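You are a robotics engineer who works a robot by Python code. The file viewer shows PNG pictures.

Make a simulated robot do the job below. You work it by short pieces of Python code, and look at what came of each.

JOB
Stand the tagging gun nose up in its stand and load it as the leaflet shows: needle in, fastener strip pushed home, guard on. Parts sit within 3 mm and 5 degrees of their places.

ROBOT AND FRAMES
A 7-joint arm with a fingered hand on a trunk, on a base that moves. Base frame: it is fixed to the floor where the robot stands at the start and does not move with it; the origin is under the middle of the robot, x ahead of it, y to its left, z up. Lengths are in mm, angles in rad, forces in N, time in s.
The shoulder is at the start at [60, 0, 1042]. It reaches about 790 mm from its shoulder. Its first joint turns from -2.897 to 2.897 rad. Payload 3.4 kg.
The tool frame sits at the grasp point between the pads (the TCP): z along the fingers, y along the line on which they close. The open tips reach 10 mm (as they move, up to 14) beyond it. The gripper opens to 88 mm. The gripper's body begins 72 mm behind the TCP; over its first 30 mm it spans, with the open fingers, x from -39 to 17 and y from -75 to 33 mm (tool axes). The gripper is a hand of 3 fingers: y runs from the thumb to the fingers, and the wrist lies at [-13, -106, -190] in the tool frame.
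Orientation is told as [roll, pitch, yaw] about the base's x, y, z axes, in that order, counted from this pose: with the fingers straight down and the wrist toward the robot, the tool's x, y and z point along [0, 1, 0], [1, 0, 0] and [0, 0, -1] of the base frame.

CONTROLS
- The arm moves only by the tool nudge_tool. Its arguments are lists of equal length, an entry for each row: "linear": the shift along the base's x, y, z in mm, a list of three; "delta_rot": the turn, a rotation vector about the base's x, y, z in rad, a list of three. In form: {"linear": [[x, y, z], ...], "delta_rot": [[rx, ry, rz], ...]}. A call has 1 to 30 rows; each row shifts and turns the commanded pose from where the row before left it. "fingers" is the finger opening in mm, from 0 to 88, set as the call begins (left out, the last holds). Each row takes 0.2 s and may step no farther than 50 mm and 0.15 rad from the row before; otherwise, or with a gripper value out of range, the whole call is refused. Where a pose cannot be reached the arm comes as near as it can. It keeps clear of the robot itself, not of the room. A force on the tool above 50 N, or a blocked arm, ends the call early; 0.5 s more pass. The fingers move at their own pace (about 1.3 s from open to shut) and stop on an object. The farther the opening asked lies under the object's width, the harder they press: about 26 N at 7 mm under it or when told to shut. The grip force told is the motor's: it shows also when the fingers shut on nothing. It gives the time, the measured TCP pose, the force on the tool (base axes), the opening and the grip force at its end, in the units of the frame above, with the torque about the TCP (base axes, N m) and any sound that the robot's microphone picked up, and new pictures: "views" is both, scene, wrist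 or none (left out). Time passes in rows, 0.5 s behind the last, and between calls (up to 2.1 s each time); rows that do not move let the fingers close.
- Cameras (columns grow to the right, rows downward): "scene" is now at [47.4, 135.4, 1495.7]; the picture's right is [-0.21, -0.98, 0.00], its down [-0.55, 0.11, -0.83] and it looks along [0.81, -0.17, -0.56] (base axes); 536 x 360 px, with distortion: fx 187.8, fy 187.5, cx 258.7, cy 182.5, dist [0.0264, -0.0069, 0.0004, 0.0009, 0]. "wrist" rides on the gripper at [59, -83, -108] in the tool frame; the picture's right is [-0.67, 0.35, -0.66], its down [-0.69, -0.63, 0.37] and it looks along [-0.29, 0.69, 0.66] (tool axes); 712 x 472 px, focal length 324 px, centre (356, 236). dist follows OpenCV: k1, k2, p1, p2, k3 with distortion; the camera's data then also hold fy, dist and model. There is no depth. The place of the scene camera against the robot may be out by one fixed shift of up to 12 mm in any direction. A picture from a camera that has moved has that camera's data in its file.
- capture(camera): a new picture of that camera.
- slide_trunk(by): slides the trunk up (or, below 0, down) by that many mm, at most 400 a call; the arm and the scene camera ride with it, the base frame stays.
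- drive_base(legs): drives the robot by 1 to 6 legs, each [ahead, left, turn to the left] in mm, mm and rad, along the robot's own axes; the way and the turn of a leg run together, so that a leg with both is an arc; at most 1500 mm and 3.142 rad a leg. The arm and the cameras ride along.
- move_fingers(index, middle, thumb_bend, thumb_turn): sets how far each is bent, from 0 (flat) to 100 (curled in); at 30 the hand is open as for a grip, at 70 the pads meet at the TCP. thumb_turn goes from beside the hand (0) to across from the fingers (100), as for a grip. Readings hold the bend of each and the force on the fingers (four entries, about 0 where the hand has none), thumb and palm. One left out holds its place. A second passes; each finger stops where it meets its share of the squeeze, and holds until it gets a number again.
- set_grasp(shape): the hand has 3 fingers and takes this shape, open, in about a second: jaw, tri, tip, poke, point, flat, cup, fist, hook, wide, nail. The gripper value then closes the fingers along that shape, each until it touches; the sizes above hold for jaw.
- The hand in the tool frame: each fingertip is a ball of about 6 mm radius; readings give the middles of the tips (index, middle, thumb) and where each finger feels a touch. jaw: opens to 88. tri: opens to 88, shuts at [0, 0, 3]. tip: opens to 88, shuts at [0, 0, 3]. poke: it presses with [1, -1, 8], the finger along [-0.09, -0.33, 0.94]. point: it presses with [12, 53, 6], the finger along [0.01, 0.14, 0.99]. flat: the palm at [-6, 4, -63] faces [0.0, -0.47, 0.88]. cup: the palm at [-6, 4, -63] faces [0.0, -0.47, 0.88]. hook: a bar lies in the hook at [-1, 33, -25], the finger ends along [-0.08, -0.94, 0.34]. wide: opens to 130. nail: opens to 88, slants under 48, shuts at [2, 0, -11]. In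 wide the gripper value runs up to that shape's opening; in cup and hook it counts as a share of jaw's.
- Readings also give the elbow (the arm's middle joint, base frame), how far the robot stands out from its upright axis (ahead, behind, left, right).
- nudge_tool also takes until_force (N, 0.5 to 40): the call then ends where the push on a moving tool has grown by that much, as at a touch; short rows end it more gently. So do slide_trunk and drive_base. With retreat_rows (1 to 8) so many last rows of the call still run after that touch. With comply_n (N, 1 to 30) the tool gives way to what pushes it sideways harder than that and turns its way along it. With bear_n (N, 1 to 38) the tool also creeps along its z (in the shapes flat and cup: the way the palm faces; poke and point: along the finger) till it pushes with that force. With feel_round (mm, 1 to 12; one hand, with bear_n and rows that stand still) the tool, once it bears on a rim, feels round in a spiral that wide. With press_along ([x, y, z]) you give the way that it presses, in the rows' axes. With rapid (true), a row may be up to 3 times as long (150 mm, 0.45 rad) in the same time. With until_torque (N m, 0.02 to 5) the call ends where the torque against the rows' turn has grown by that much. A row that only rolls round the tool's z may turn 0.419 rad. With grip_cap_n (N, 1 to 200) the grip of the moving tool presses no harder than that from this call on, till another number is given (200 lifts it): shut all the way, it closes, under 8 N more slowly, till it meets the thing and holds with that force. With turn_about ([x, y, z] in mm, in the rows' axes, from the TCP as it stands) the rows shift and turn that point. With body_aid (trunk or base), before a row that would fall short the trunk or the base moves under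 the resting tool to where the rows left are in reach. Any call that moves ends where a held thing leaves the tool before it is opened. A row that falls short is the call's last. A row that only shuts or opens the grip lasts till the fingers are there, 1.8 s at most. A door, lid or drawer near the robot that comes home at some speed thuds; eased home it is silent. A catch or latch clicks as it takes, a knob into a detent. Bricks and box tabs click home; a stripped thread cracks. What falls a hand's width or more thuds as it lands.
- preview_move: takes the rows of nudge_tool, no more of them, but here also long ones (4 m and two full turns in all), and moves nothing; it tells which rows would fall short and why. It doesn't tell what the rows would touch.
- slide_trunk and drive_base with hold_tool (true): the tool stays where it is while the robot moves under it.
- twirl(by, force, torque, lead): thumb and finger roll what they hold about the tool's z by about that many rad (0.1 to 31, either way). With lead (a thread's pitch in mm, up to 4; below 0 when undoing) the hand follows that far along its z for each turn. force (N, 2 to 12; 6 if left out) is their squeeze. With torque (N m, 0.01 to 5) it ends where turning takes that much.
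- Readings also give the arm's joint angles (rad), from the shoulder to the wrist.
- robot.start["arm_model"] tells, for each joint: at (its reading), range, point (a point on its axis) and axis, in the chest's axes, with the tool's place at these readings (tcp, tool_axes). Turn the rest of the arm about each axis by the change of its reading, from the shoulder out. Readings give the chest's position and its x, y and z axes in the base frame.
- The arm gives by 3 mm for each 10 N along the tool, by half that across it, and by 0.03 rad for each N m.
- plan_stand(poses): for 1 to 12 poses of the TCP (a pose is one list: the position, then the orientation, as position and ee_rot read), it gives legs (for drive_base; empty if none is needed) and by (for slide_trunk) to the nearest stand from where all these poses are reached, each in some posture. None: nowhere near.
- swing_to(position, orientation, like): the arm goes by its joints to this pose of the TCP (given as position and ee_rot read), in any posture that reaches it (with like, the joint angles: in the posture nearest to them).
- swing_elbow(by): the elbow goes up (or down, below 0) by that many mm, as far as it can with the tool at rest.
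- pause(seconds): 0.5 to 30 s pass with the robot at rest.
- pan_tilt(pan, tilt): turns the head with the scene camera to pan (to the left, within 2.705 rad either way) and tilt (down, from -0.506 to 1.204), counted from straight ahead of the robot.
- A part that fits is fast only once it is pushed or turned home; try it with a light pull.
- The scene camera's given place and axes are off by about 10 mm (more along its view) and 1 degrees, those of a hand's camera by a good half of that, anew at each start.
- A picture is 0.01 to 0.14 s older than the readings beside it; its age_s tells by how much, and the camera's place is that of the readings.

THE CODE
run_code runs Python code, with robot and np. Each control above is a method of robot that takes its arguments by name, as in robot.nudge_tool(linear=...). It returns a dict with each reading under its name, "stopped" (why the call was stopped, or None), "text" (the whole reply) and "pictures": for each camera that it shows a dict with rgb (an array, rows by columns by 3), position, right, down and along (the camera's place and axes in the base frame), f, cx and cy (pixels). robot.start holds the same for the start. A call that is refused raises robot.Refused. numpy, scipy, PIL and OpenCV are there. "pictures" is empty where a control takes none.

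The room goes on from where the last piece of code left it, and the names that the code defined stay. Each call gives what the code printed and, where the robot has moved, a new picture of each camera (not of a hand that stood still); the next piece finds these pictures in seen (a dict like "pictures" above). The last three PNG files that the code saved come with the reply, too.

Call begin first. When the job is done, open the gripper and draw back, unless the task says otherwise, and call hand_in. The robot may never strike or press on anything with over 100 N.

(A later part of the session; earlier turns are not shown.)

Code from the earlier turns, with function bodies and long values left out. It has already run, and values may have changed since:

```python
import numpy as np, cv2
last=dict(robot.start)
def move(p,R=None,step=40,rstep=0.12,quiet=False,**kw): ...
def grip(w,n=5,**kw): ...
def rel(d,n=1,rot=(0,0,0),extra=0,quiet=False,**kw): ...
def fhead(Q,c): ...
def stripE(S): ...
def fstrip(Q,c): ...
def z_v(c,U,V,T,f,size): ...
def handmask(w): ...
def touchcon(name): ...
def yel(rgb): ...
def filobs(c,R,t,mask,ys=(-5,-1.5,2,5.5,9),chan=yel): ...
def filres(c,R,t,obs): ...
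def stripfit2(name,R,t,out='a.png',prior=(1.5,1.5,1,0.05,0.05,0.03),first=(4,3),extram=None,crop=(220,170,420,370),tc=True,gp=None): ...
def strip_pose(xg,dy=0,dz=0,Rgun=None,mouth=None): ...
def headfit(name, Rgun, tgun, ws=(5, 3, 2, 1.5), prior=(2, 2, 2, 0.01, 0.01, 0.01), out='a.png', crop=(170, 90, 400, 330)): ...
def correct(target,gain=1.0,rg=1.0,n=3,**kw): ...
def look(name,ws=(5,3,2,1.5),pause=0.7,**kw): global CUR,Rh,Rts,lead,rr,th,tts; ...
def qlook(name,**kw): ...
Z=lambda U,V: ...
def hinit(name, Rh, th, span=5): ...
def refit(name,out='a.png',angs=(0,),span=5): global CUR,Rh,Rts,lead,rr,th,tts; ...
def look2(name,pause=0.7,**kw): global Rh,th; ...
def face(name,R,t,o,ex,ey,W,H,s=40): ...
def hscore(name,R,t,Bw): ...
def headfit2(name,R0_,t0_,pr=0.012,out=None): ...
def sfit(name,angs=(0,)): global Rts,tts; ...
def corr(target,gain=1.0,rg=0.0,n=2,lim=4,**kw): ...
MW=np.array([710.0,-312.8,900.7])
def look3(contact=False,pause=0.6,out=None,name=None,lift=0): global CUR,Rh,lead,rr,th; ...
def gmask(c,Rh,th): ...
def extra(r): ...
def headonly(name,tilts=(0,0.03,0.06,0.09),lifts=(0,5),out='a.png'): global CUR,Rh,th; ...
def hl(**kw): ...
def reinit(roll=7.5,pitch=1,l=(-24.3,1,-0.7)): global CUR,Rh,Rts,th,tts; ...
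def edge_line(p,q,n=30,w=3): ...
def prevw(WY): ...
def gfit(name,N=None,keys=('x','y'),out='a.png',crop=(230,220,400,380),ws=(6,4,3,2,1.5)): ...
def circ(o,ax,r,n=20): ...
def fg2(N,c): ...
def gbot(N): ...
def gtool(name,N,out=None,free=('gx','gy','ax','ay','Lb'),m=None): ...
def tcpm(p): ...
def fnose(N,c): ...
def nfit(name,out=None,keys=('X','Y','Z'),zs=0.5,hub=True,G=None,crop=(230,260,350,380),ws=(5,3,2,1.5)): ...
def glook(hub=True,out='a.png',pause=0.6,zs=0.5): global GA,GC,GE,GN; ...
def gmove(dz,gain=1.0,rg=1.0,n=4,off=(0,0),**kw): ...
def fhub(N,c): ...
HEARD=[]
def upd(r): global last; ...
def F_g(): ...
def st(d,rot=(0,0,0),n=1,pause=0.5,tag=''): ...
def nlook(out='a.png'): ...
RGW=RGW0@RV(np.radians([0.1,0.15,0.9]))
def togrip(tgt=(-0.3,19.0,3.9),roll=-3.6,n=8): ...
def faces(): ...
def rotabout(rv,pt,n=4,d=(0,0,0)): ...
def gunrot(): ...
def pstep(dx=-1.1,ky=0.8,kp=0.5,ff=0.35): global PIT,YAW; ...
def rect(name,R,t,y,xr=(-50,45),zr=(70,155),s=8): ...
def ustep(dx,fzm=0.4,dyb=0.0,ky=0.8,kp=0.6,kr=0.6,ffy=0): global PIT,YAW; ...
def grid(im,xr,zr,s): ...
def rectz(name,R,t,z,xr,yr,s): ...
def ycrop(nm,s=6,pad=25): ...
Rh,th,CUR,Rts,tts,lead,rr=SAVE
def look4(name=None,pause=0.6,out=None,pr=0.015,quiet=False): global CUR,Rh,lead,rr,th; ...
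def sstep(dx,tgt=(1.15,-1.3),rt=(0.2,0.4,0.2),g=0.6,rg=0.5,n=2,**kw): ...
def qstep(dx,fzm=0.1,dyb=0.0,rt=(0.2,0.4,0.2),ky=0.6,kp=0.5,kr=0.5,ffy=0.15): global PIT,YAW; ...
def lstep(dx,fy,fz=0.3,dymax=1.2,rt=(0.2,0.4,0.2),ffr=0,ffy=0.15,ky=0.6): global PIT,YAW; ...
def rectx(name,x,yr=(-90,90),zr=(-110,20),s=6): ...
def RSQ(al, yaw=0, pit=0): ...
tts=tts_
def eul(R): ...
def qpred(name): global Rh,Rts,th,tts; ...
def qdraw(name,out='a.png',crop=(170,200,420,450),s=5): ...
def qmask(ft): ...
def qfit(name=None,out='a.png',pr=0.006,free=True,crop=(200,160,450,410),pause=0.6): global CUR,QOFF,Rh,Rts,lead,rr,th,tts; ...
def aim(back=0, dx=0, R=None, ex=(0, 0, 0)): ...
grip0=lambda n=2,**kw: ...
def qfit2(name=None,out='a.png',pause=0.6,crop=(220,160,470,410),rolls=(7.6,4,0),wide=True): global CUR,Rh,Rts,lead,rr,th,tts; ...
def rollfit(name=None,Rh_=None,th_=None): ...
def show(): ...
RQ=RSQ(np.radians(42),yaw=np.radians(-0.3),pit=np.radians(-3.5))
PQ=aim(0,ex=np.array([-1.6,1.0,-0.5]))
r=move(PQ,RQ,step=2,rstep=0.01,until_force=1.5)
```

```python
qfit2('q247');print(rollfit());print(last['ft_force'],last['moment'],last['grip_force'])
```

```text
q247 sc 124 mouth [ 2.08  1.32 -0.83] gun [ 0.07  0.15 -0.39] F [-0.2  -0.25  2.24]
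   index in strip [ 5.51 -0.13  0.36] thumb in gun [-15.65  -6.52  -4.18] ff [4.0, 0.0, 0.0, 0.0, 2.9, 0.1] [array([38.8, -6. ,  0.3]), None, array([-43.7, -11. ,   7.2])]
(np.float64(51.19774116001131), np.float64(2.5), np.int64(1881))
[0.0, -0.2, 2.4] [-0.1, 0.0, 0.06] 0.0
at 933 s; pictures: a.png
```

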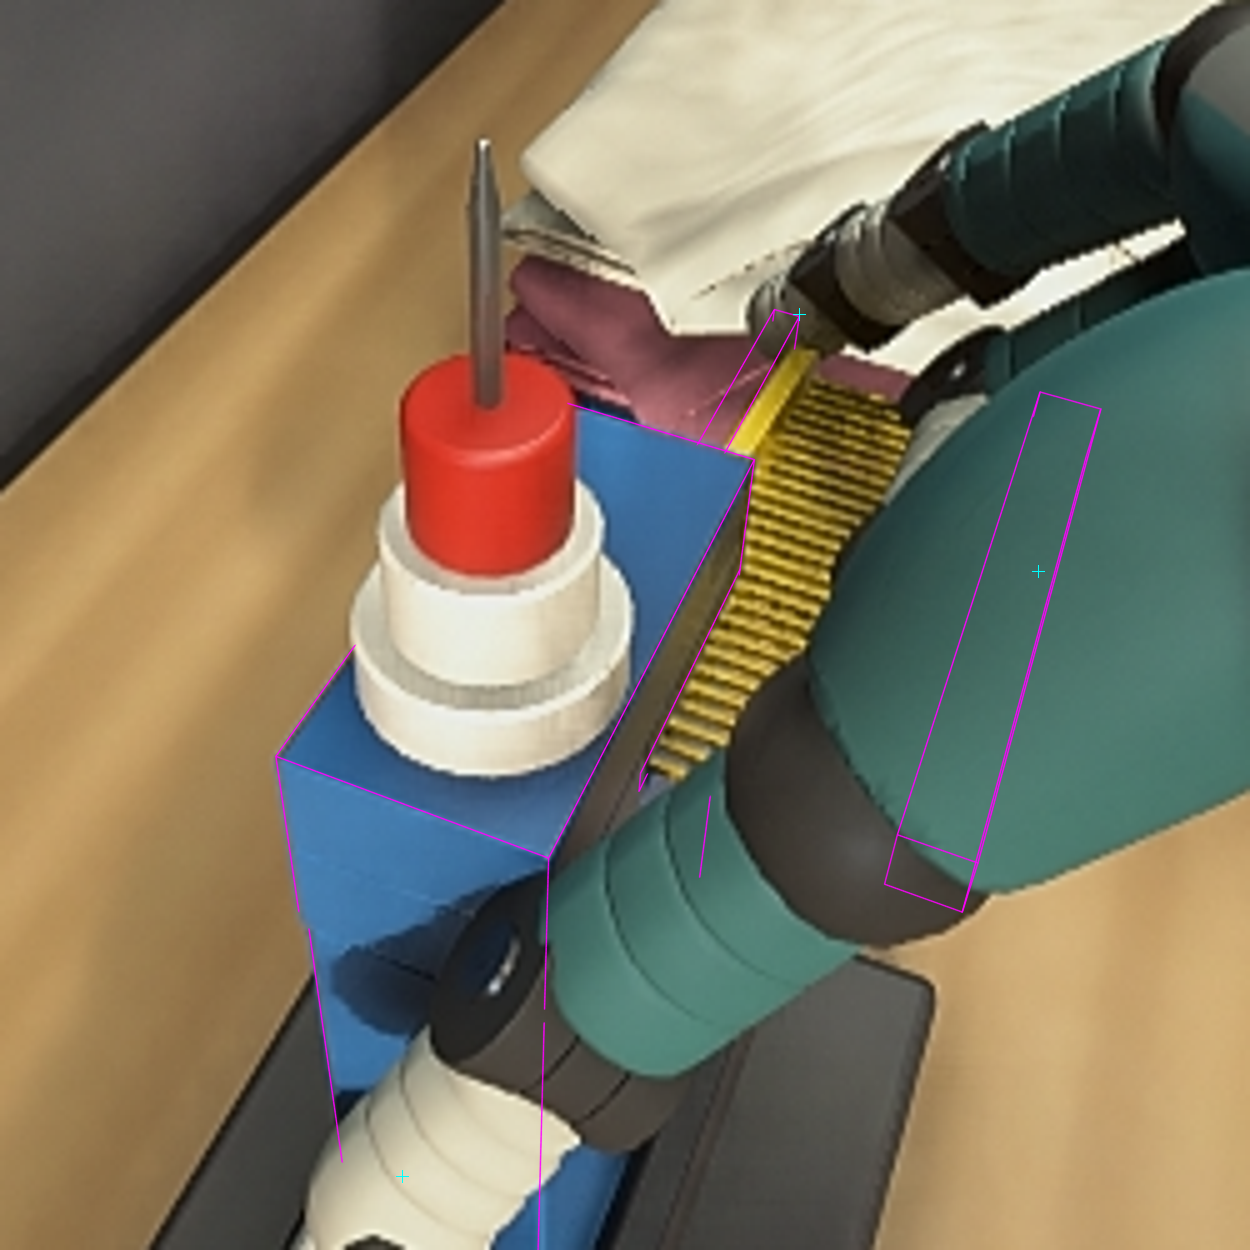

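```python
rotabout(RGW@np.radians([0,-0.8,0.8]),[3.5,-37.5,-12.5],n=2,d=(-0.8,0,0.3));show()
for cap in (8,12):
    n0=len(HEARD);grip(74,6,grip_cap_n=cap);show()
    if len(HEARD)>n0 or abs(gunrot()[1])>1.5 or last['finger forces'][0]<2: break
```

```text
q248 sc 129 mouth [0.65 0.76 0.07] gun [-0.12 -0.43 -0.26] F [5.23 0.07 2.85]
   index in strip [4.77 0.41 0.12] thumb in gun [-16.01  -9.28  -3.13] ff [6.7, 0.0, 0.0, 0.1, 1.2, 0.1] [array([39.3, -5. ,  0.9]), None, array([-45.1, -10.9,   8.4])]
   roll 2.5 [[-0.1, 44.2, 2.8], [-7.1, -3.6, -40.0], [-0.6, -59.7, -4.1]] [35.0, 93.0, 0.0, 97.0] grip 0.0
q249 sc 94 mouth [ 4.56 -3.49  2.4 ] gun [2.89 1.73 0.09] F [-0.5   0.49  0.43]
   index in strip [-5.12  6.3  -3.04] thumb in gun [ -7.7    1.01 -12.05] ff [0.4, 0.0, 0.0, 0.1, 1.3, 0.1] [array([30.4, -4.5, -0.8]), None, array([-44.9, -10.4,   5.5])]
   roll 8.5 [[0.4, 41.8, 4.7], [-6.7, -4.1, -40.5], [0.0, -44.3, 3.5]] [36.0, 93.0, 34.0, 98.0] grip 0.1
at 942 s; pictures: scene, wrist, a.png
```

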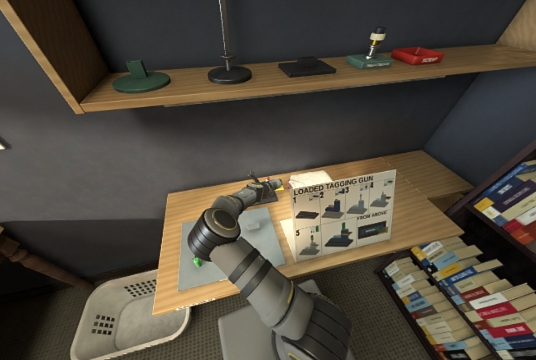

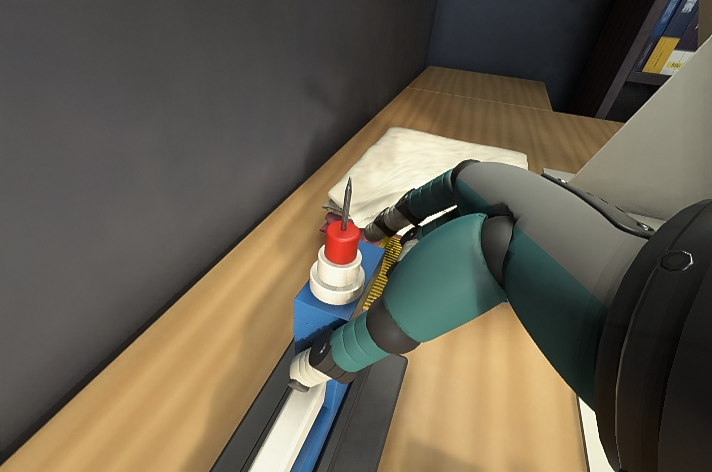

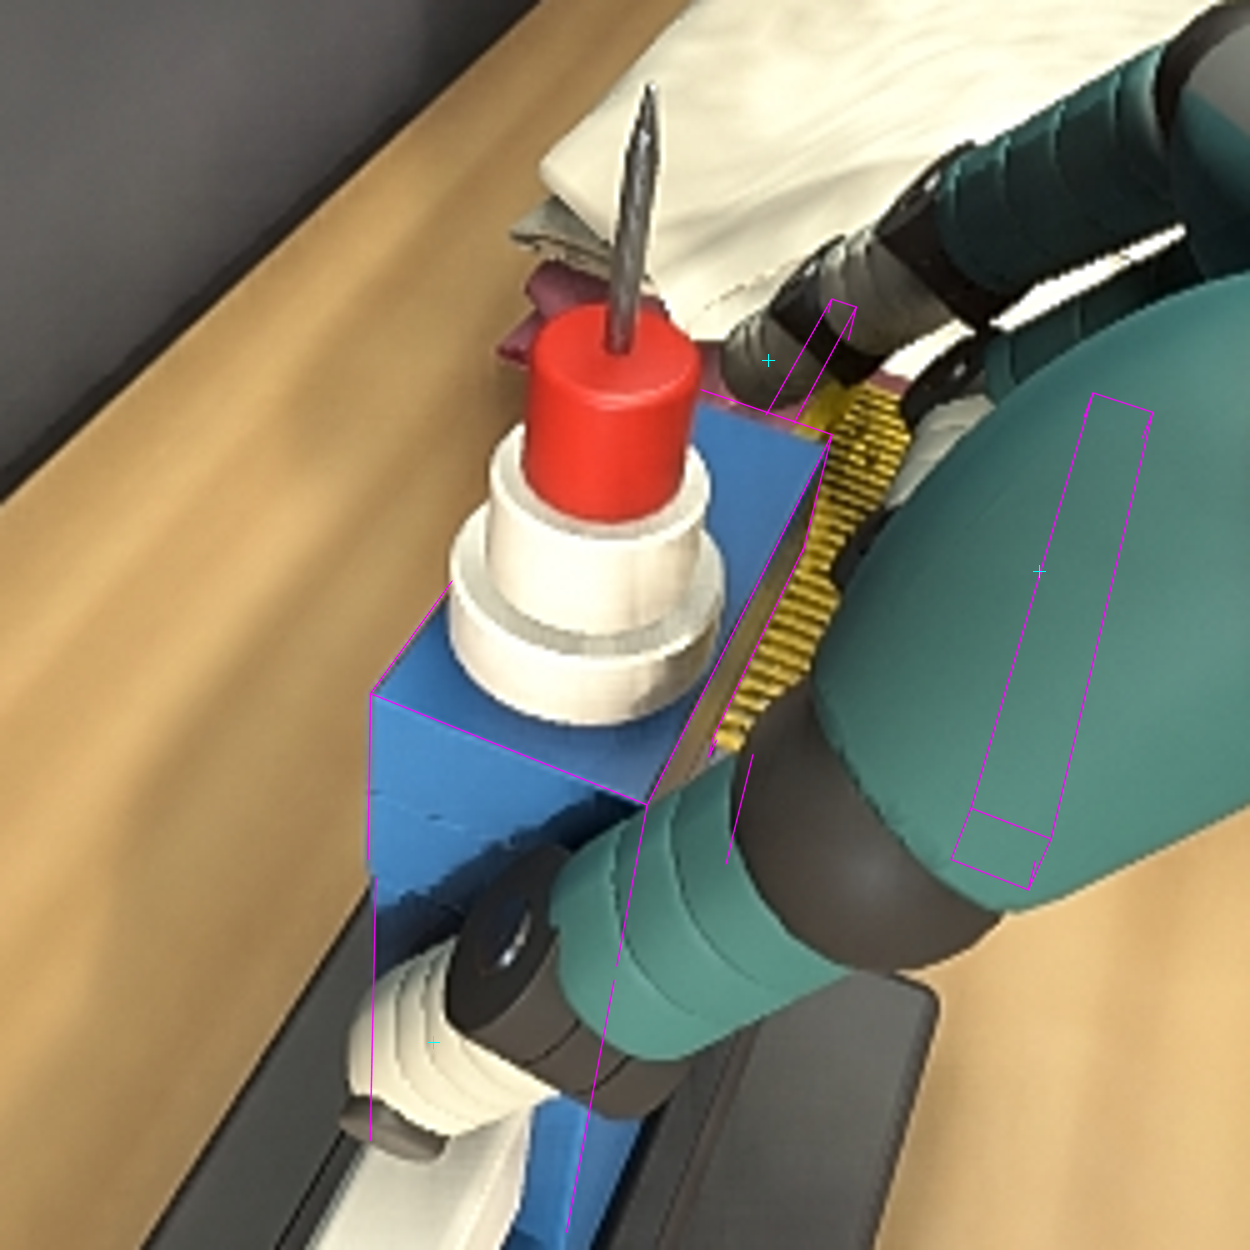

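```python
upd(robot.move_fingers(index=24,thumb_bend=24));upd(robot.pause(seconds=1.0));print(last['fingertips'],last['finger forces'])
show()
```

```text
[[6.4, 57.4, -0.4], [-6.7, -4.1, -40.5], [-2.3, -53.8, 0.3]] [0.1, 0.0, 0.0, 0.0, 0.0, 0.0]
q250 sc 123 mouth [-0.54  0.72  0.78] gun [-0.87  0.08  0.12] F [-0.08  0.03 -0.23]
   index in strip [15.06  3.42  6.91] thumb in gun [-12.08  -6.42  -8.9 ] ff [0.0, 0.0, 0.0, 0.0, 0.0, 0.0] []
   roll 7.5 [[6.4, 57.4, -0.4], [-6.7, -4.1, -40.5], [-2.3, -53.8, 0.3]] [24.0, 93.0, 27.0, 98.0] grip 0.0
at 945 s; pictures: scene, wrist, a.png
```

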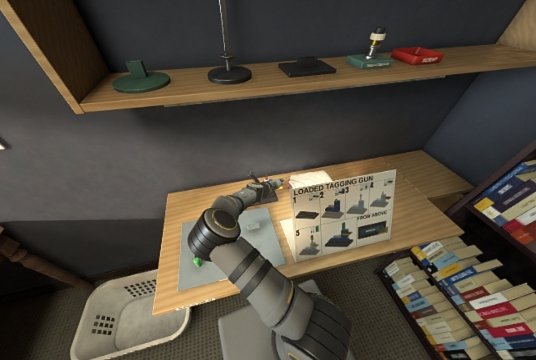

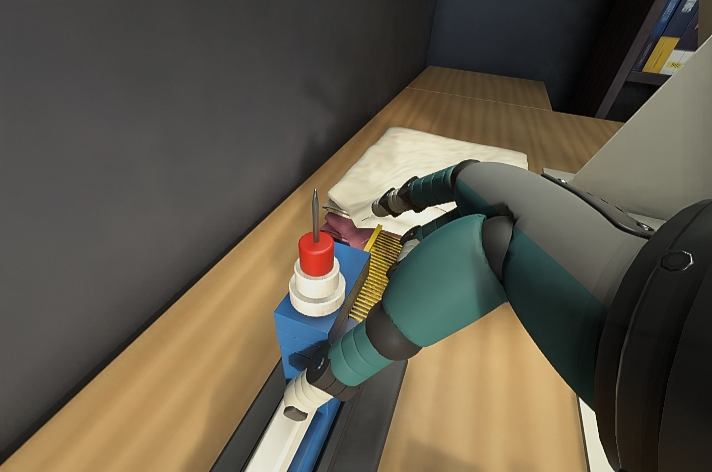

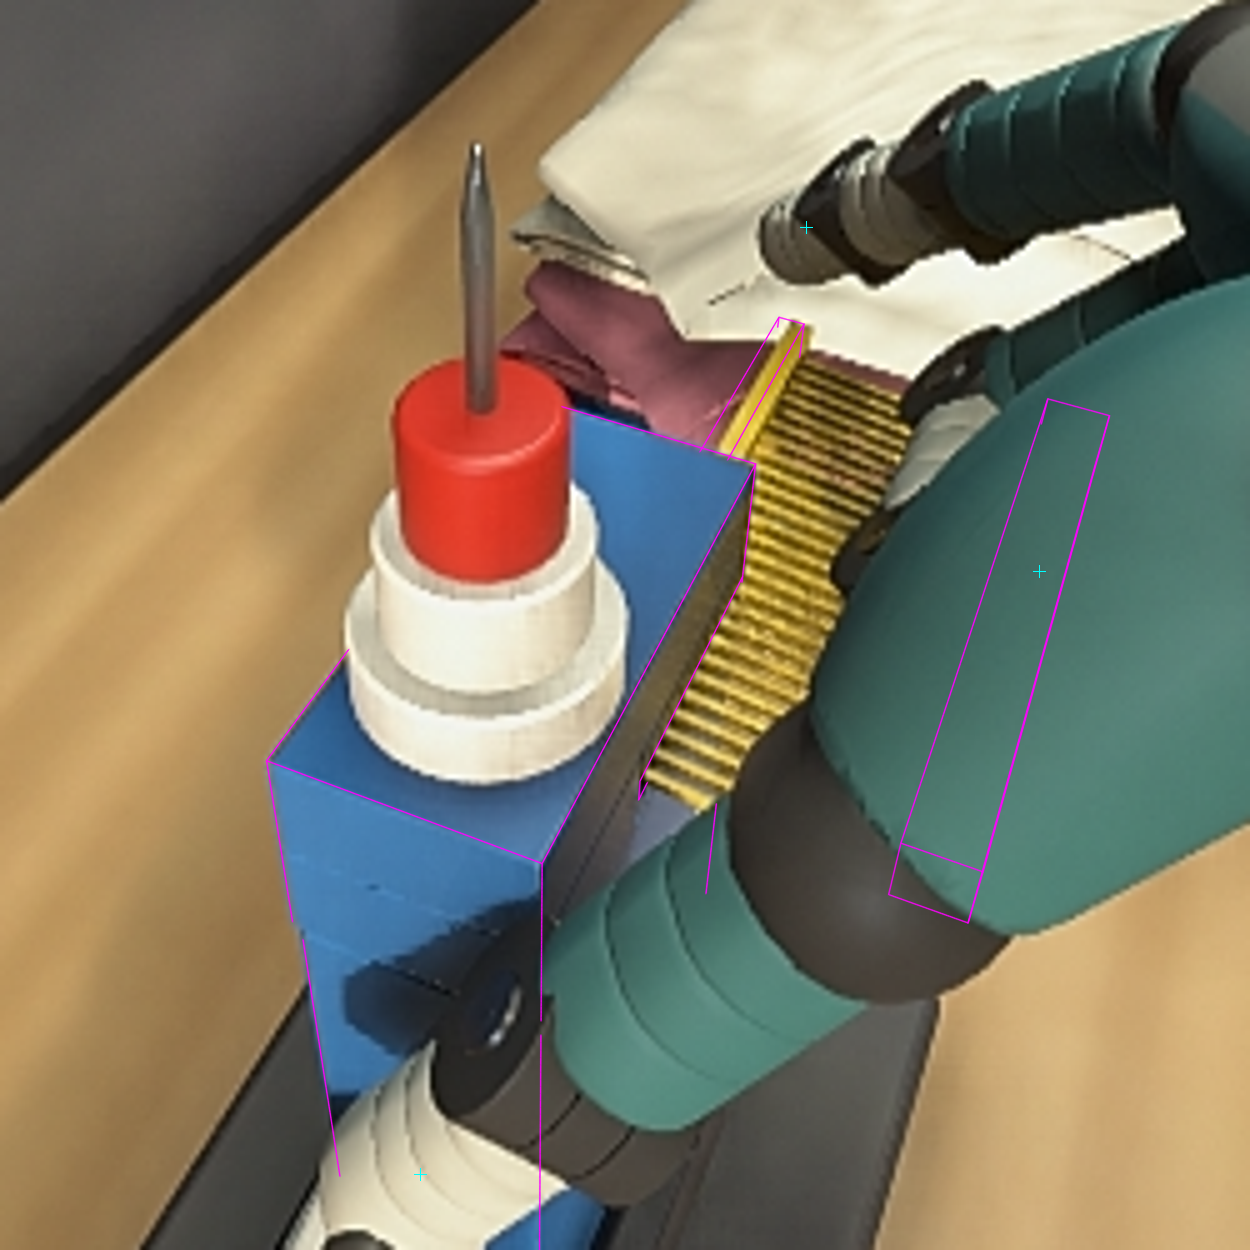

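```python
QOFF=np.array([-1,2.2,-0.7]);qfit(out=None)
IDX=np.array([5.0,47.0,2.5]);RQ=RSQ(np.radians(42),yaw=np.radians(-1.5),pit=np.radians(-1.5))
r=move(aim(0,ex=np.array([0,-0.3,0])),RQ,step=2,rstep=0.01,until_force=1.5,grip_cap_n=9)
upd(robot.move_fingers(index=28,thumb_bend=29));upd(robot.pause(seconds=0.6))
qfit(crop=(220,160,470,410));print('IDX in strip',Rts.T@(IDX-tts)-[31.5,17.25,0],last['fingertips'])
```

```text
q251 sc 121 off [-1.29  2.74 -0.29] gun [-0.69 -0.01 -0.52] L [-24.4   0.3   0.3] rr [ 7.6  0.7 -0. ] F [ 0.1   0.18 -0.14]
   index in strip [14.55  5.06  6.54] thumb in gun [-12.31  -6.91  -8.42] ff [0.0, 0.0, 0.0, 0.1, 0.0, 0.0] None
t 947.0 pos [709.7, -307.0, 897.5] rot [0.75, -0.025, -1.7] F [-0.8, 0.4, -0.4] M [-0.04, 0.04, -0.01] w 95.6 g 0.1 stop None
q252 sc 116 off [-1.82  2.48 -0.22] gun [-0.78 -0.02 -0.45] L [-24.4   0.3   0.3] rr [ 7.6  0.7 -0. ] F [ 0.1  -0.36  0.18]
   index in strip [7.23 0.65 2.03] thumb in gun [-10.51  -5.36  -5.03] ff [0.8, 0.0, 0.0, 0.0, 0.1, 0.1] [[4.9, 42.8, -0.1], None, None]
IDX in strip [5.39 0.89 0.63] [[5.6, 48.9, 1.3], [-6.7, -4.1, -40.5], [-1.0, -52.2, 0.9]]
at 951 s; pictures: scene, wrist, a.png
```

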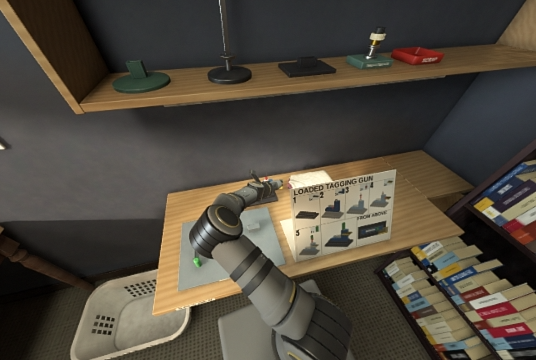

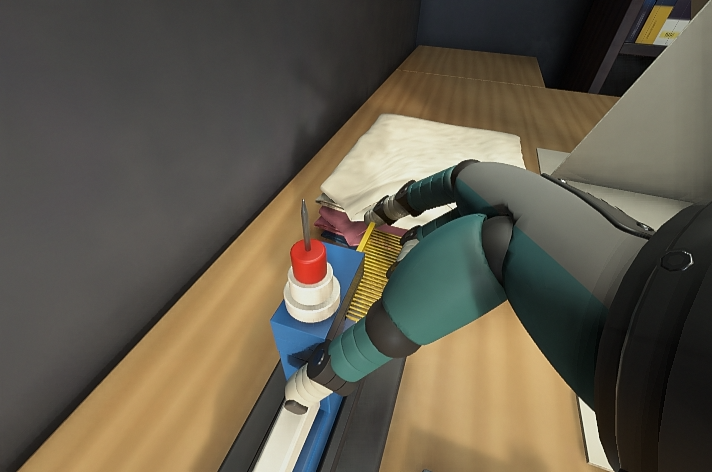

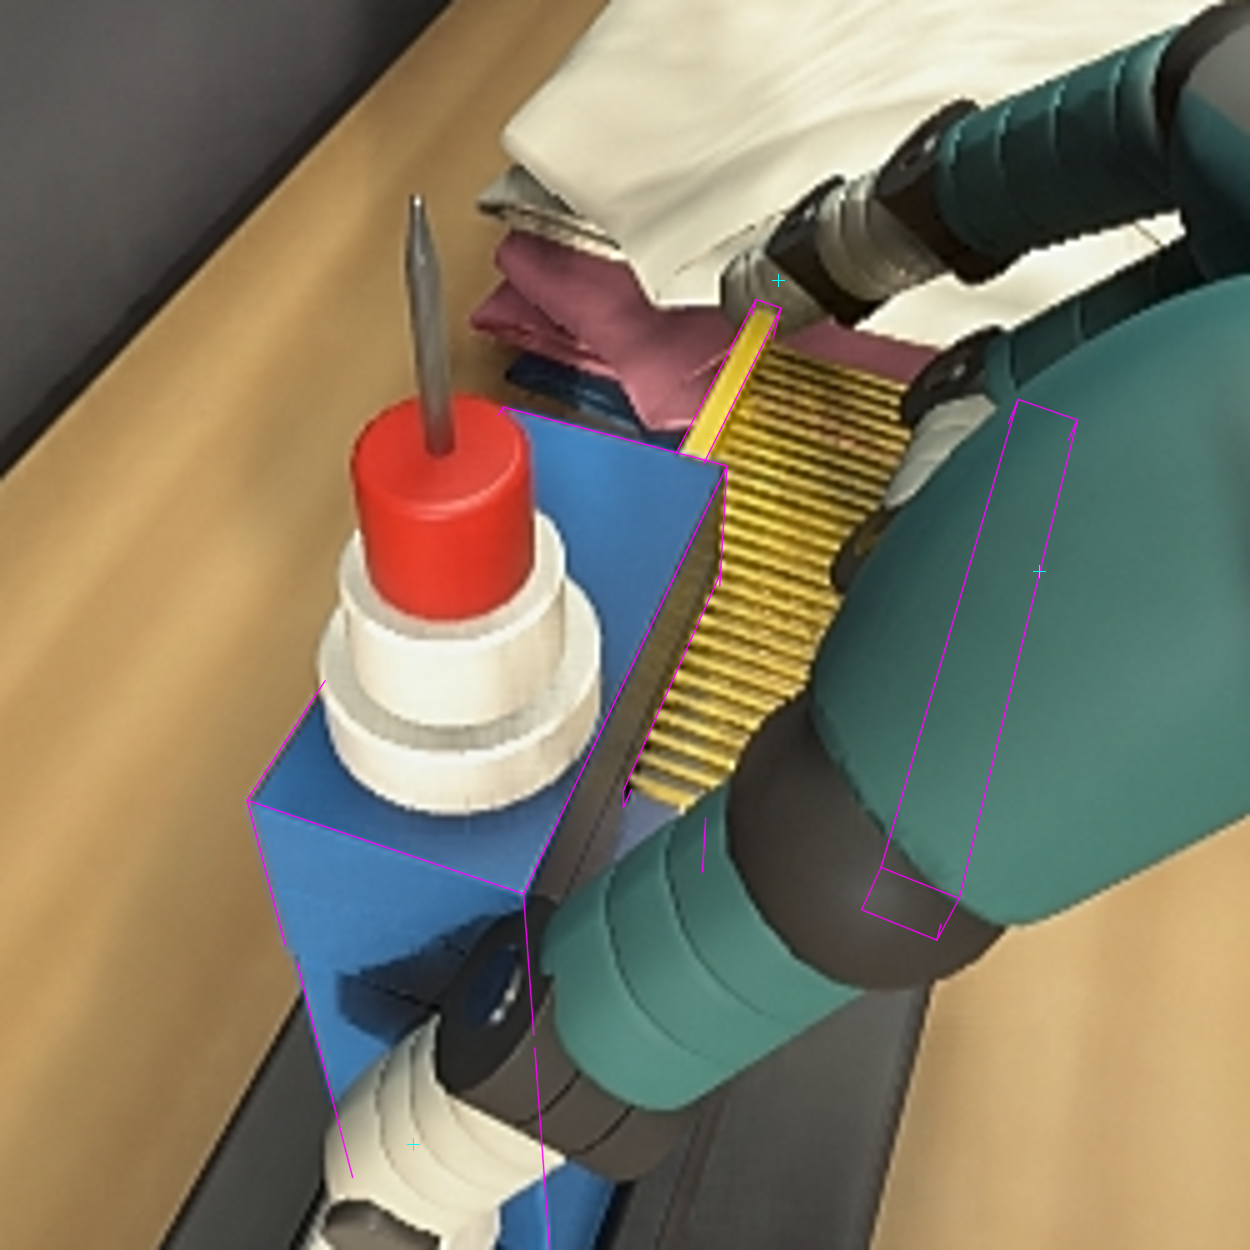

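```python
rel(RGW@[1.6,0,0],n=1,quiet=True);rel(RGW@[0,-2.2,-1.8],n=3,quiet=True);qfit(out=None)
upd(robot.move_fingers(index=44,thumb_bend=44));print(last['fingertips'],last['bend'],last['finger forces'],last['ft_force'])
upd(robot.pause(seconds=1.0));print(last['fingertips'],last['bend'],last['finger forces'],last['ft_force'])
show()
```

```text
q253 sc 120 off [-0.75  2.88  0.26] gun [-0.58  0.01 -0.41] L [-24.4   0.3   0.3] rr [7.6 0.7 0. ] F [-0.09  0.02 -0.18]
   index in strip [ 9.47 -2.04 -0.54] thumb in gun [-10.13  -7.81  -6.69] ff [0.0, 0.0, 0.0, 0.0, 0.0, 0.0] None
[[6.5, 50.5, 1.8], [-6.7, -4.1, -40.5], [1.1, -41.3, 2.8]] [29.0, 93.0, 38.0, 97.0] [3.1, 0.3, 0.0, 0.1, 5.4, 0.0] [-0.1, 1.6, 0.5]
[[6.5, 50.5, 1.8], [-6.7, -4.1, -40.5], [1.1, -41.3, 2.8]] [29.0, 93.0, 43.0, 98.0] [3.5, 0.2, 0.1, 0.0, 6.2, 0.0] [0.2, 2.8, 1.3]
q254 sc 154 mouth [ 4.42  1.05 -0.04] gun [-0.38  3.2   0.89] F [-3.25  0.13  2.5 ]
   index in strip [ 4.17 -3.64  1.7 ] thumb in gun [-3.37 -5.27 -7.38] ff [4.3, 0.3, 0.1, 0.0, 7.9, 0.1] [array([39.5, -4.6,  1.5]), None, array([-44.7,  -4.8,  -8. ])]
   roll 0.0 [[4.3, 51.0, 2.5], [-6.7, -4.1, -40.5], [1.1, -40.0, 1.9]] [29.0, 93.0, 46.0, 98.0] grip 6.3
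at 957 s; pictures: scene, wrist, a.png
```

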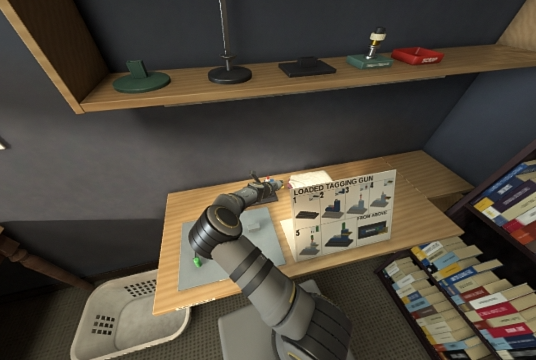

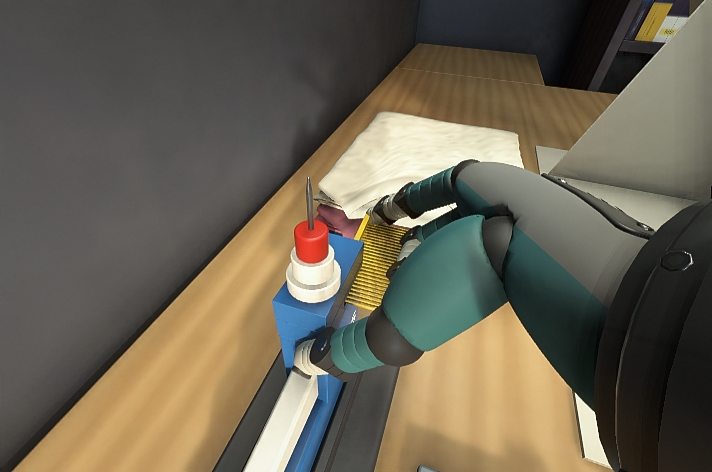

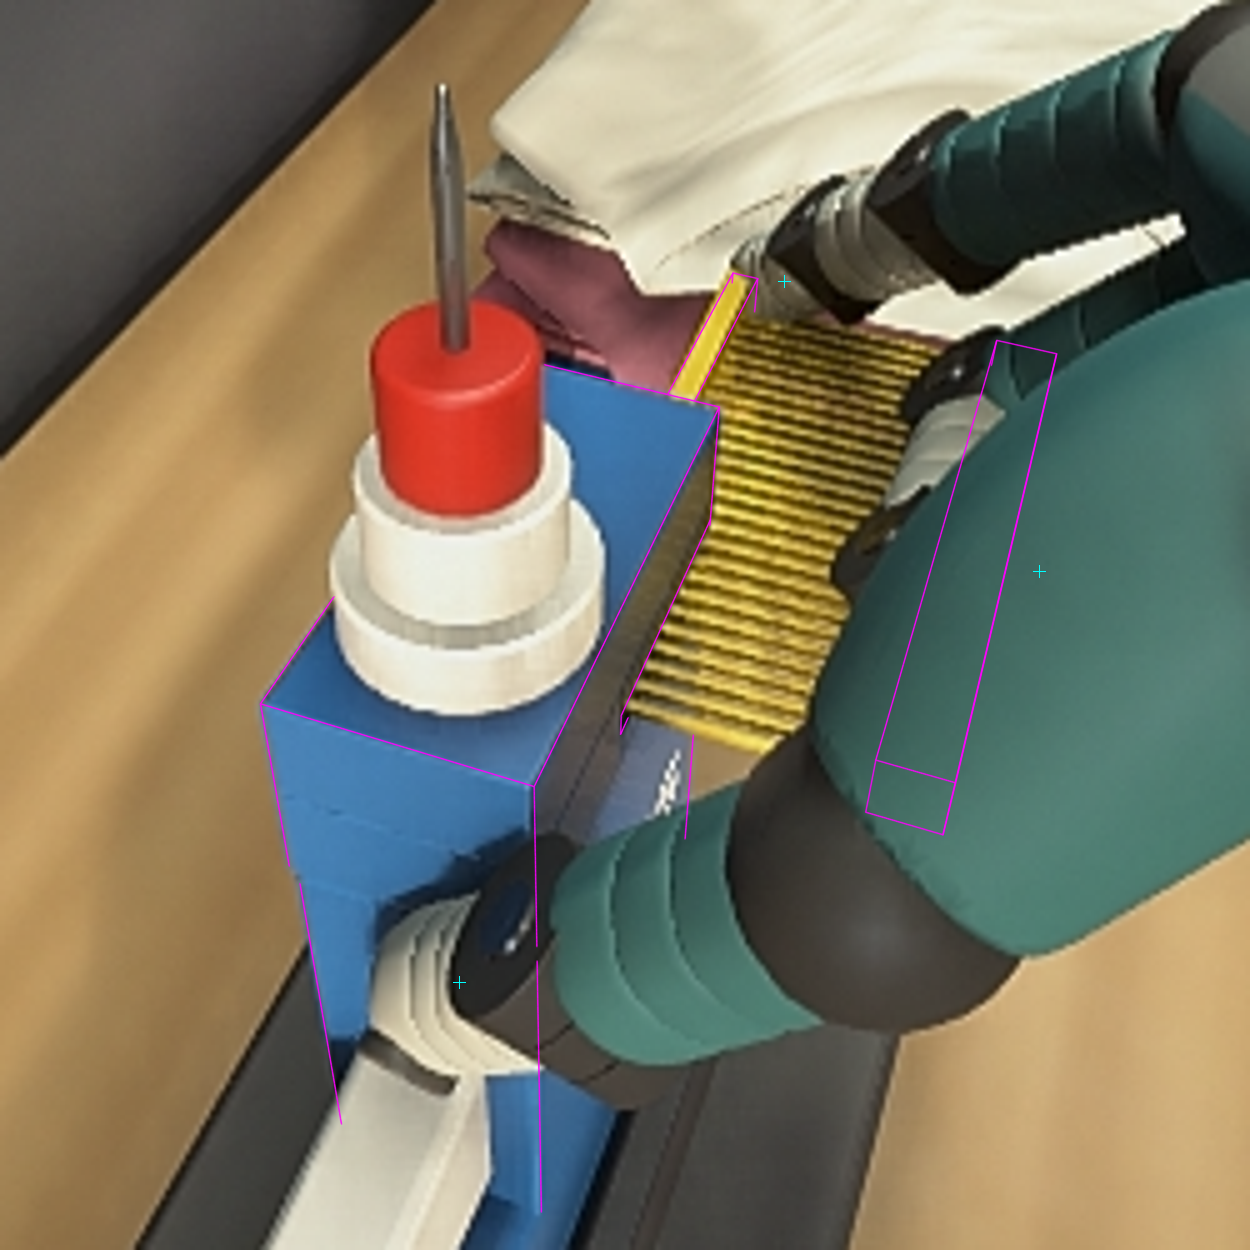

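```python
rel(RGW@[-3.8,-0.6,0.3],n=5,quiet=True);show()
grip0(grip_cap_n=15);upd(robot.move_fingers(index=44));upd(robot.pause(seconds=1.0));show()
```

```text
q255 sc 143 mouth [ 2.62 -0.01  0.73] gun [0.62 1.84 0.92] F [-1.19  0.25  0.97]
   index in strip [ 4.77 -3.46  3.17] thumb in gun [-3.35 -5.89 -7.91] ff [5.0, 0.5, 0.0, 0.0, 5.8, 0.1] [array([38.8, -4.4,  1.1]), array([ 14.9, -34.6,   2.4]), array([-44.4,  -4.7,  -7.9])]
   roll -0.5 [[6.1, 52.4, 0.6], [-6.7, -3.3, -39.2], [-0.5, -39.2, 2.1]] [29.0, 93.0, 46.0, 98.0] grip 5.7
q256 sc 144 mouth [ 3.21 -0.78  0.39] gun [0.3  2.21 0.78] F [-1.98  0.06  1.51]
   index in strip [ 2.45 -3.5   3.89] thumb in gun [-2.97 -5.45 -7.29] ff [4.9, 0.3, 0.0, 0.0, 6.7, 0.1] [array([38. , -5.1,  0.8]), None, array([-44.8,  -5. ,  -7.2])]
   roll -1.5 [[6.2, 50.4, 0.7], [-6.7, -3.3, -39.2], [0.7, -38.6, 2.4]] [30.0, 93.0, 47.0, 98.0] grip 5.7
at 963 s; pictures: scene, wrist, a.png
```

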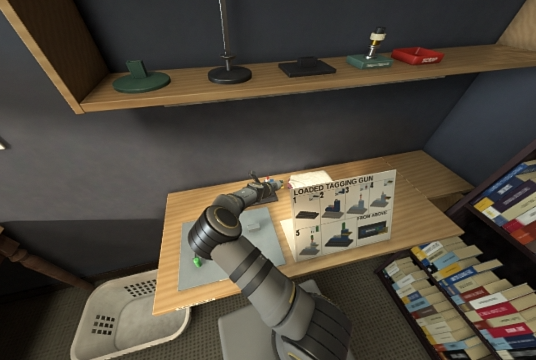

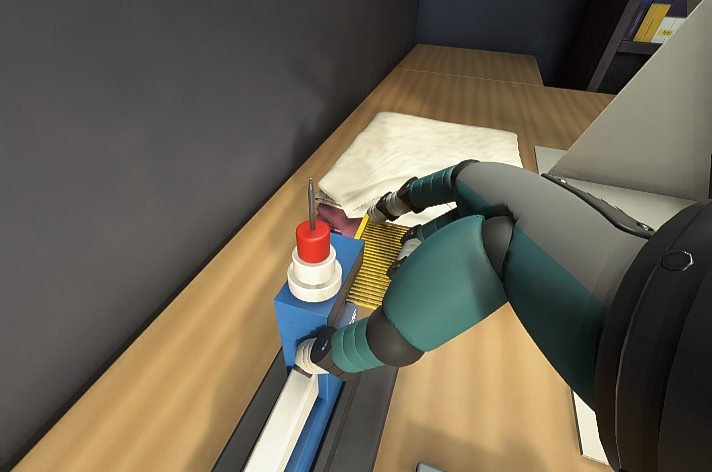

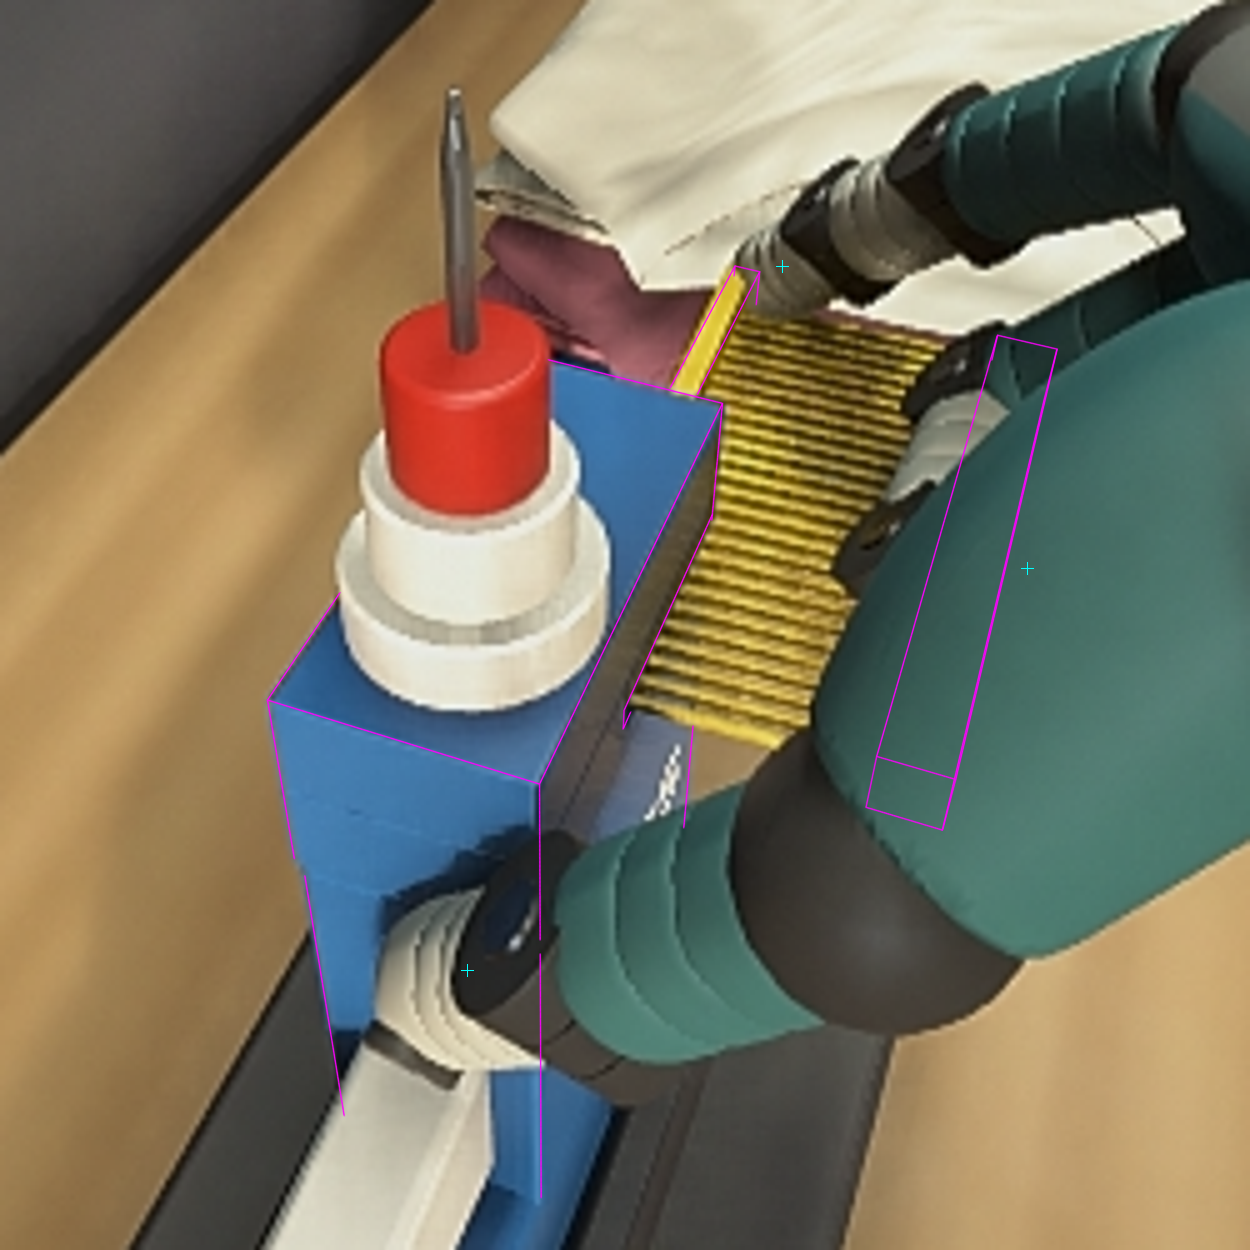

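```python
rel(RGW@[-2.0,0,0.3],n=3,quiet=True)
upd(robot.move_fingers(index=60));print(last['finger forces'],last['bend']);upd(robot.pause(seconds=1.0));show()
```

```text
[6.1, 0.5, 0.1, 0.0, 6.1, 0.0] [31.0, 93.0, 47.0, 98.0]
q257 sc 146 mouth [ 3.63  1.28 -0.23] gun [-0.84  2.89  0.76] F [-1.34 -0.62  1.61]
   index in strip [-2.35 -4.69  2.75] thumb in gun [-3.   -6.46 -8.51] ff [3.2, 0.1, 0.1, 0.0, 3.4, 0.1] [array([35.5, -3.7,  0.2]), None, array([-43.4,  -6.7,  -7.5])]
   roll -2.0 [[4.8, 47.9, 1.9], [-7.4, -2.8, -40.3], [-0.2, -36.4, 3.2]] [33.0, 93.0, 42.0, 100.0] grip 3.5
at 966 s; pictures: scene, wrist, a.png
```

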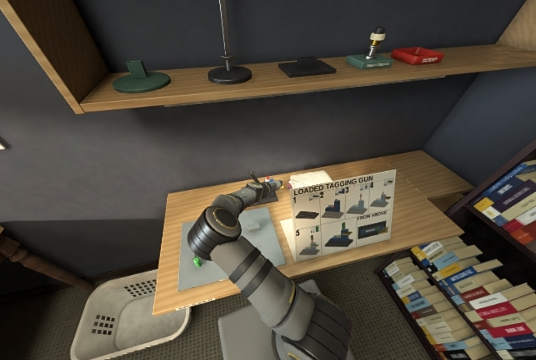

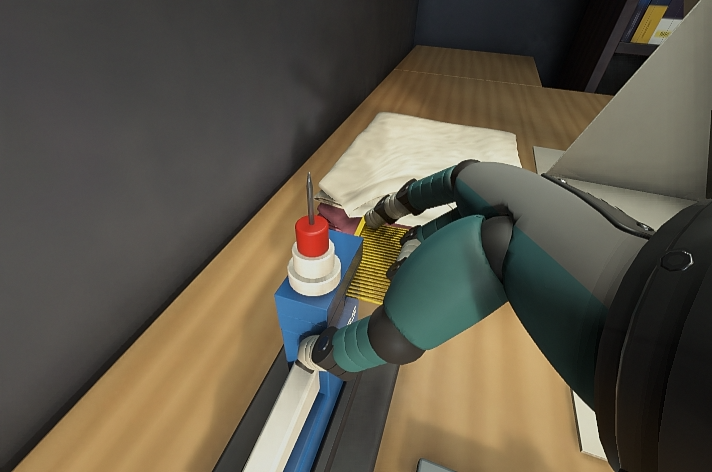

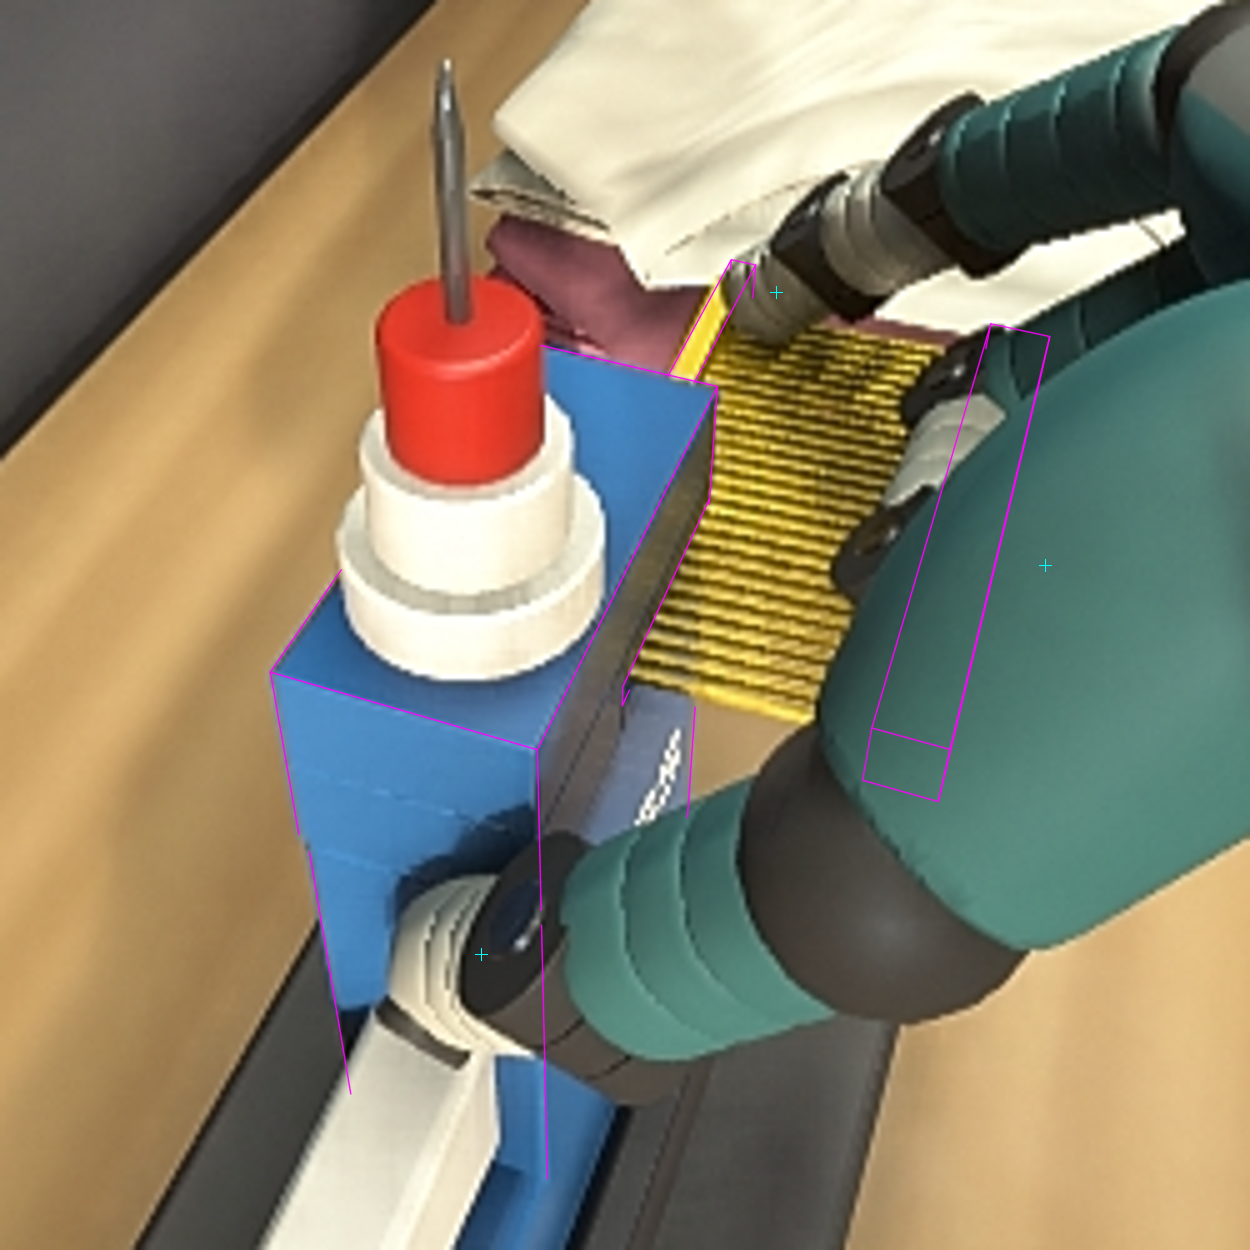

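```python
upd(robot.move_fingers(thumb_bend=36,index=31));upd(robot.pause(seconds=0.5));print(last['finger forces'],last['fingertips'])
upd(robot.move_fingers(index=24,thumb_bend=25));upd(robot.pause(seconds=1.0));print(last['fingertips'],last['finger forces'])
show()
```

```text
[1.4, 0.2, 0.0, 0.0, 0.2, 0.0] [[4.7, 49.3, 2.5], [-6.6, -4.0, -39.7], [1.7, -43.8, 2.9]]
[[5.3, 56.5, -0.4], [-6.6, -4.0, -39.7], [-0.9, -54.8, -0.7]] [0.0, 0.0, 0.0, 0.1, 0.1, 0.0]
q258 sc 133 mouth [-0.87  0.08  0.56] gun [-0.42 -0.15  0.48] F [-0.23  0.26  0.31]
   index in strip [10.76 -4.69  2.48] thumb in gun [-17.4   -8.45  -4.71] ff [0.0, 0.0, 0.1, 0.0, 0.0, 0.0] []
   roll 7.5 [[5.3, 56.5, -0.4], [-6.6, -4.0, -39.7], [-0.9, -54.8, -0.7]] [25.0, 93.0, 15.0, 97.0] grip 0.1
at 971 s; pictures: scene, wrist, a.png
```

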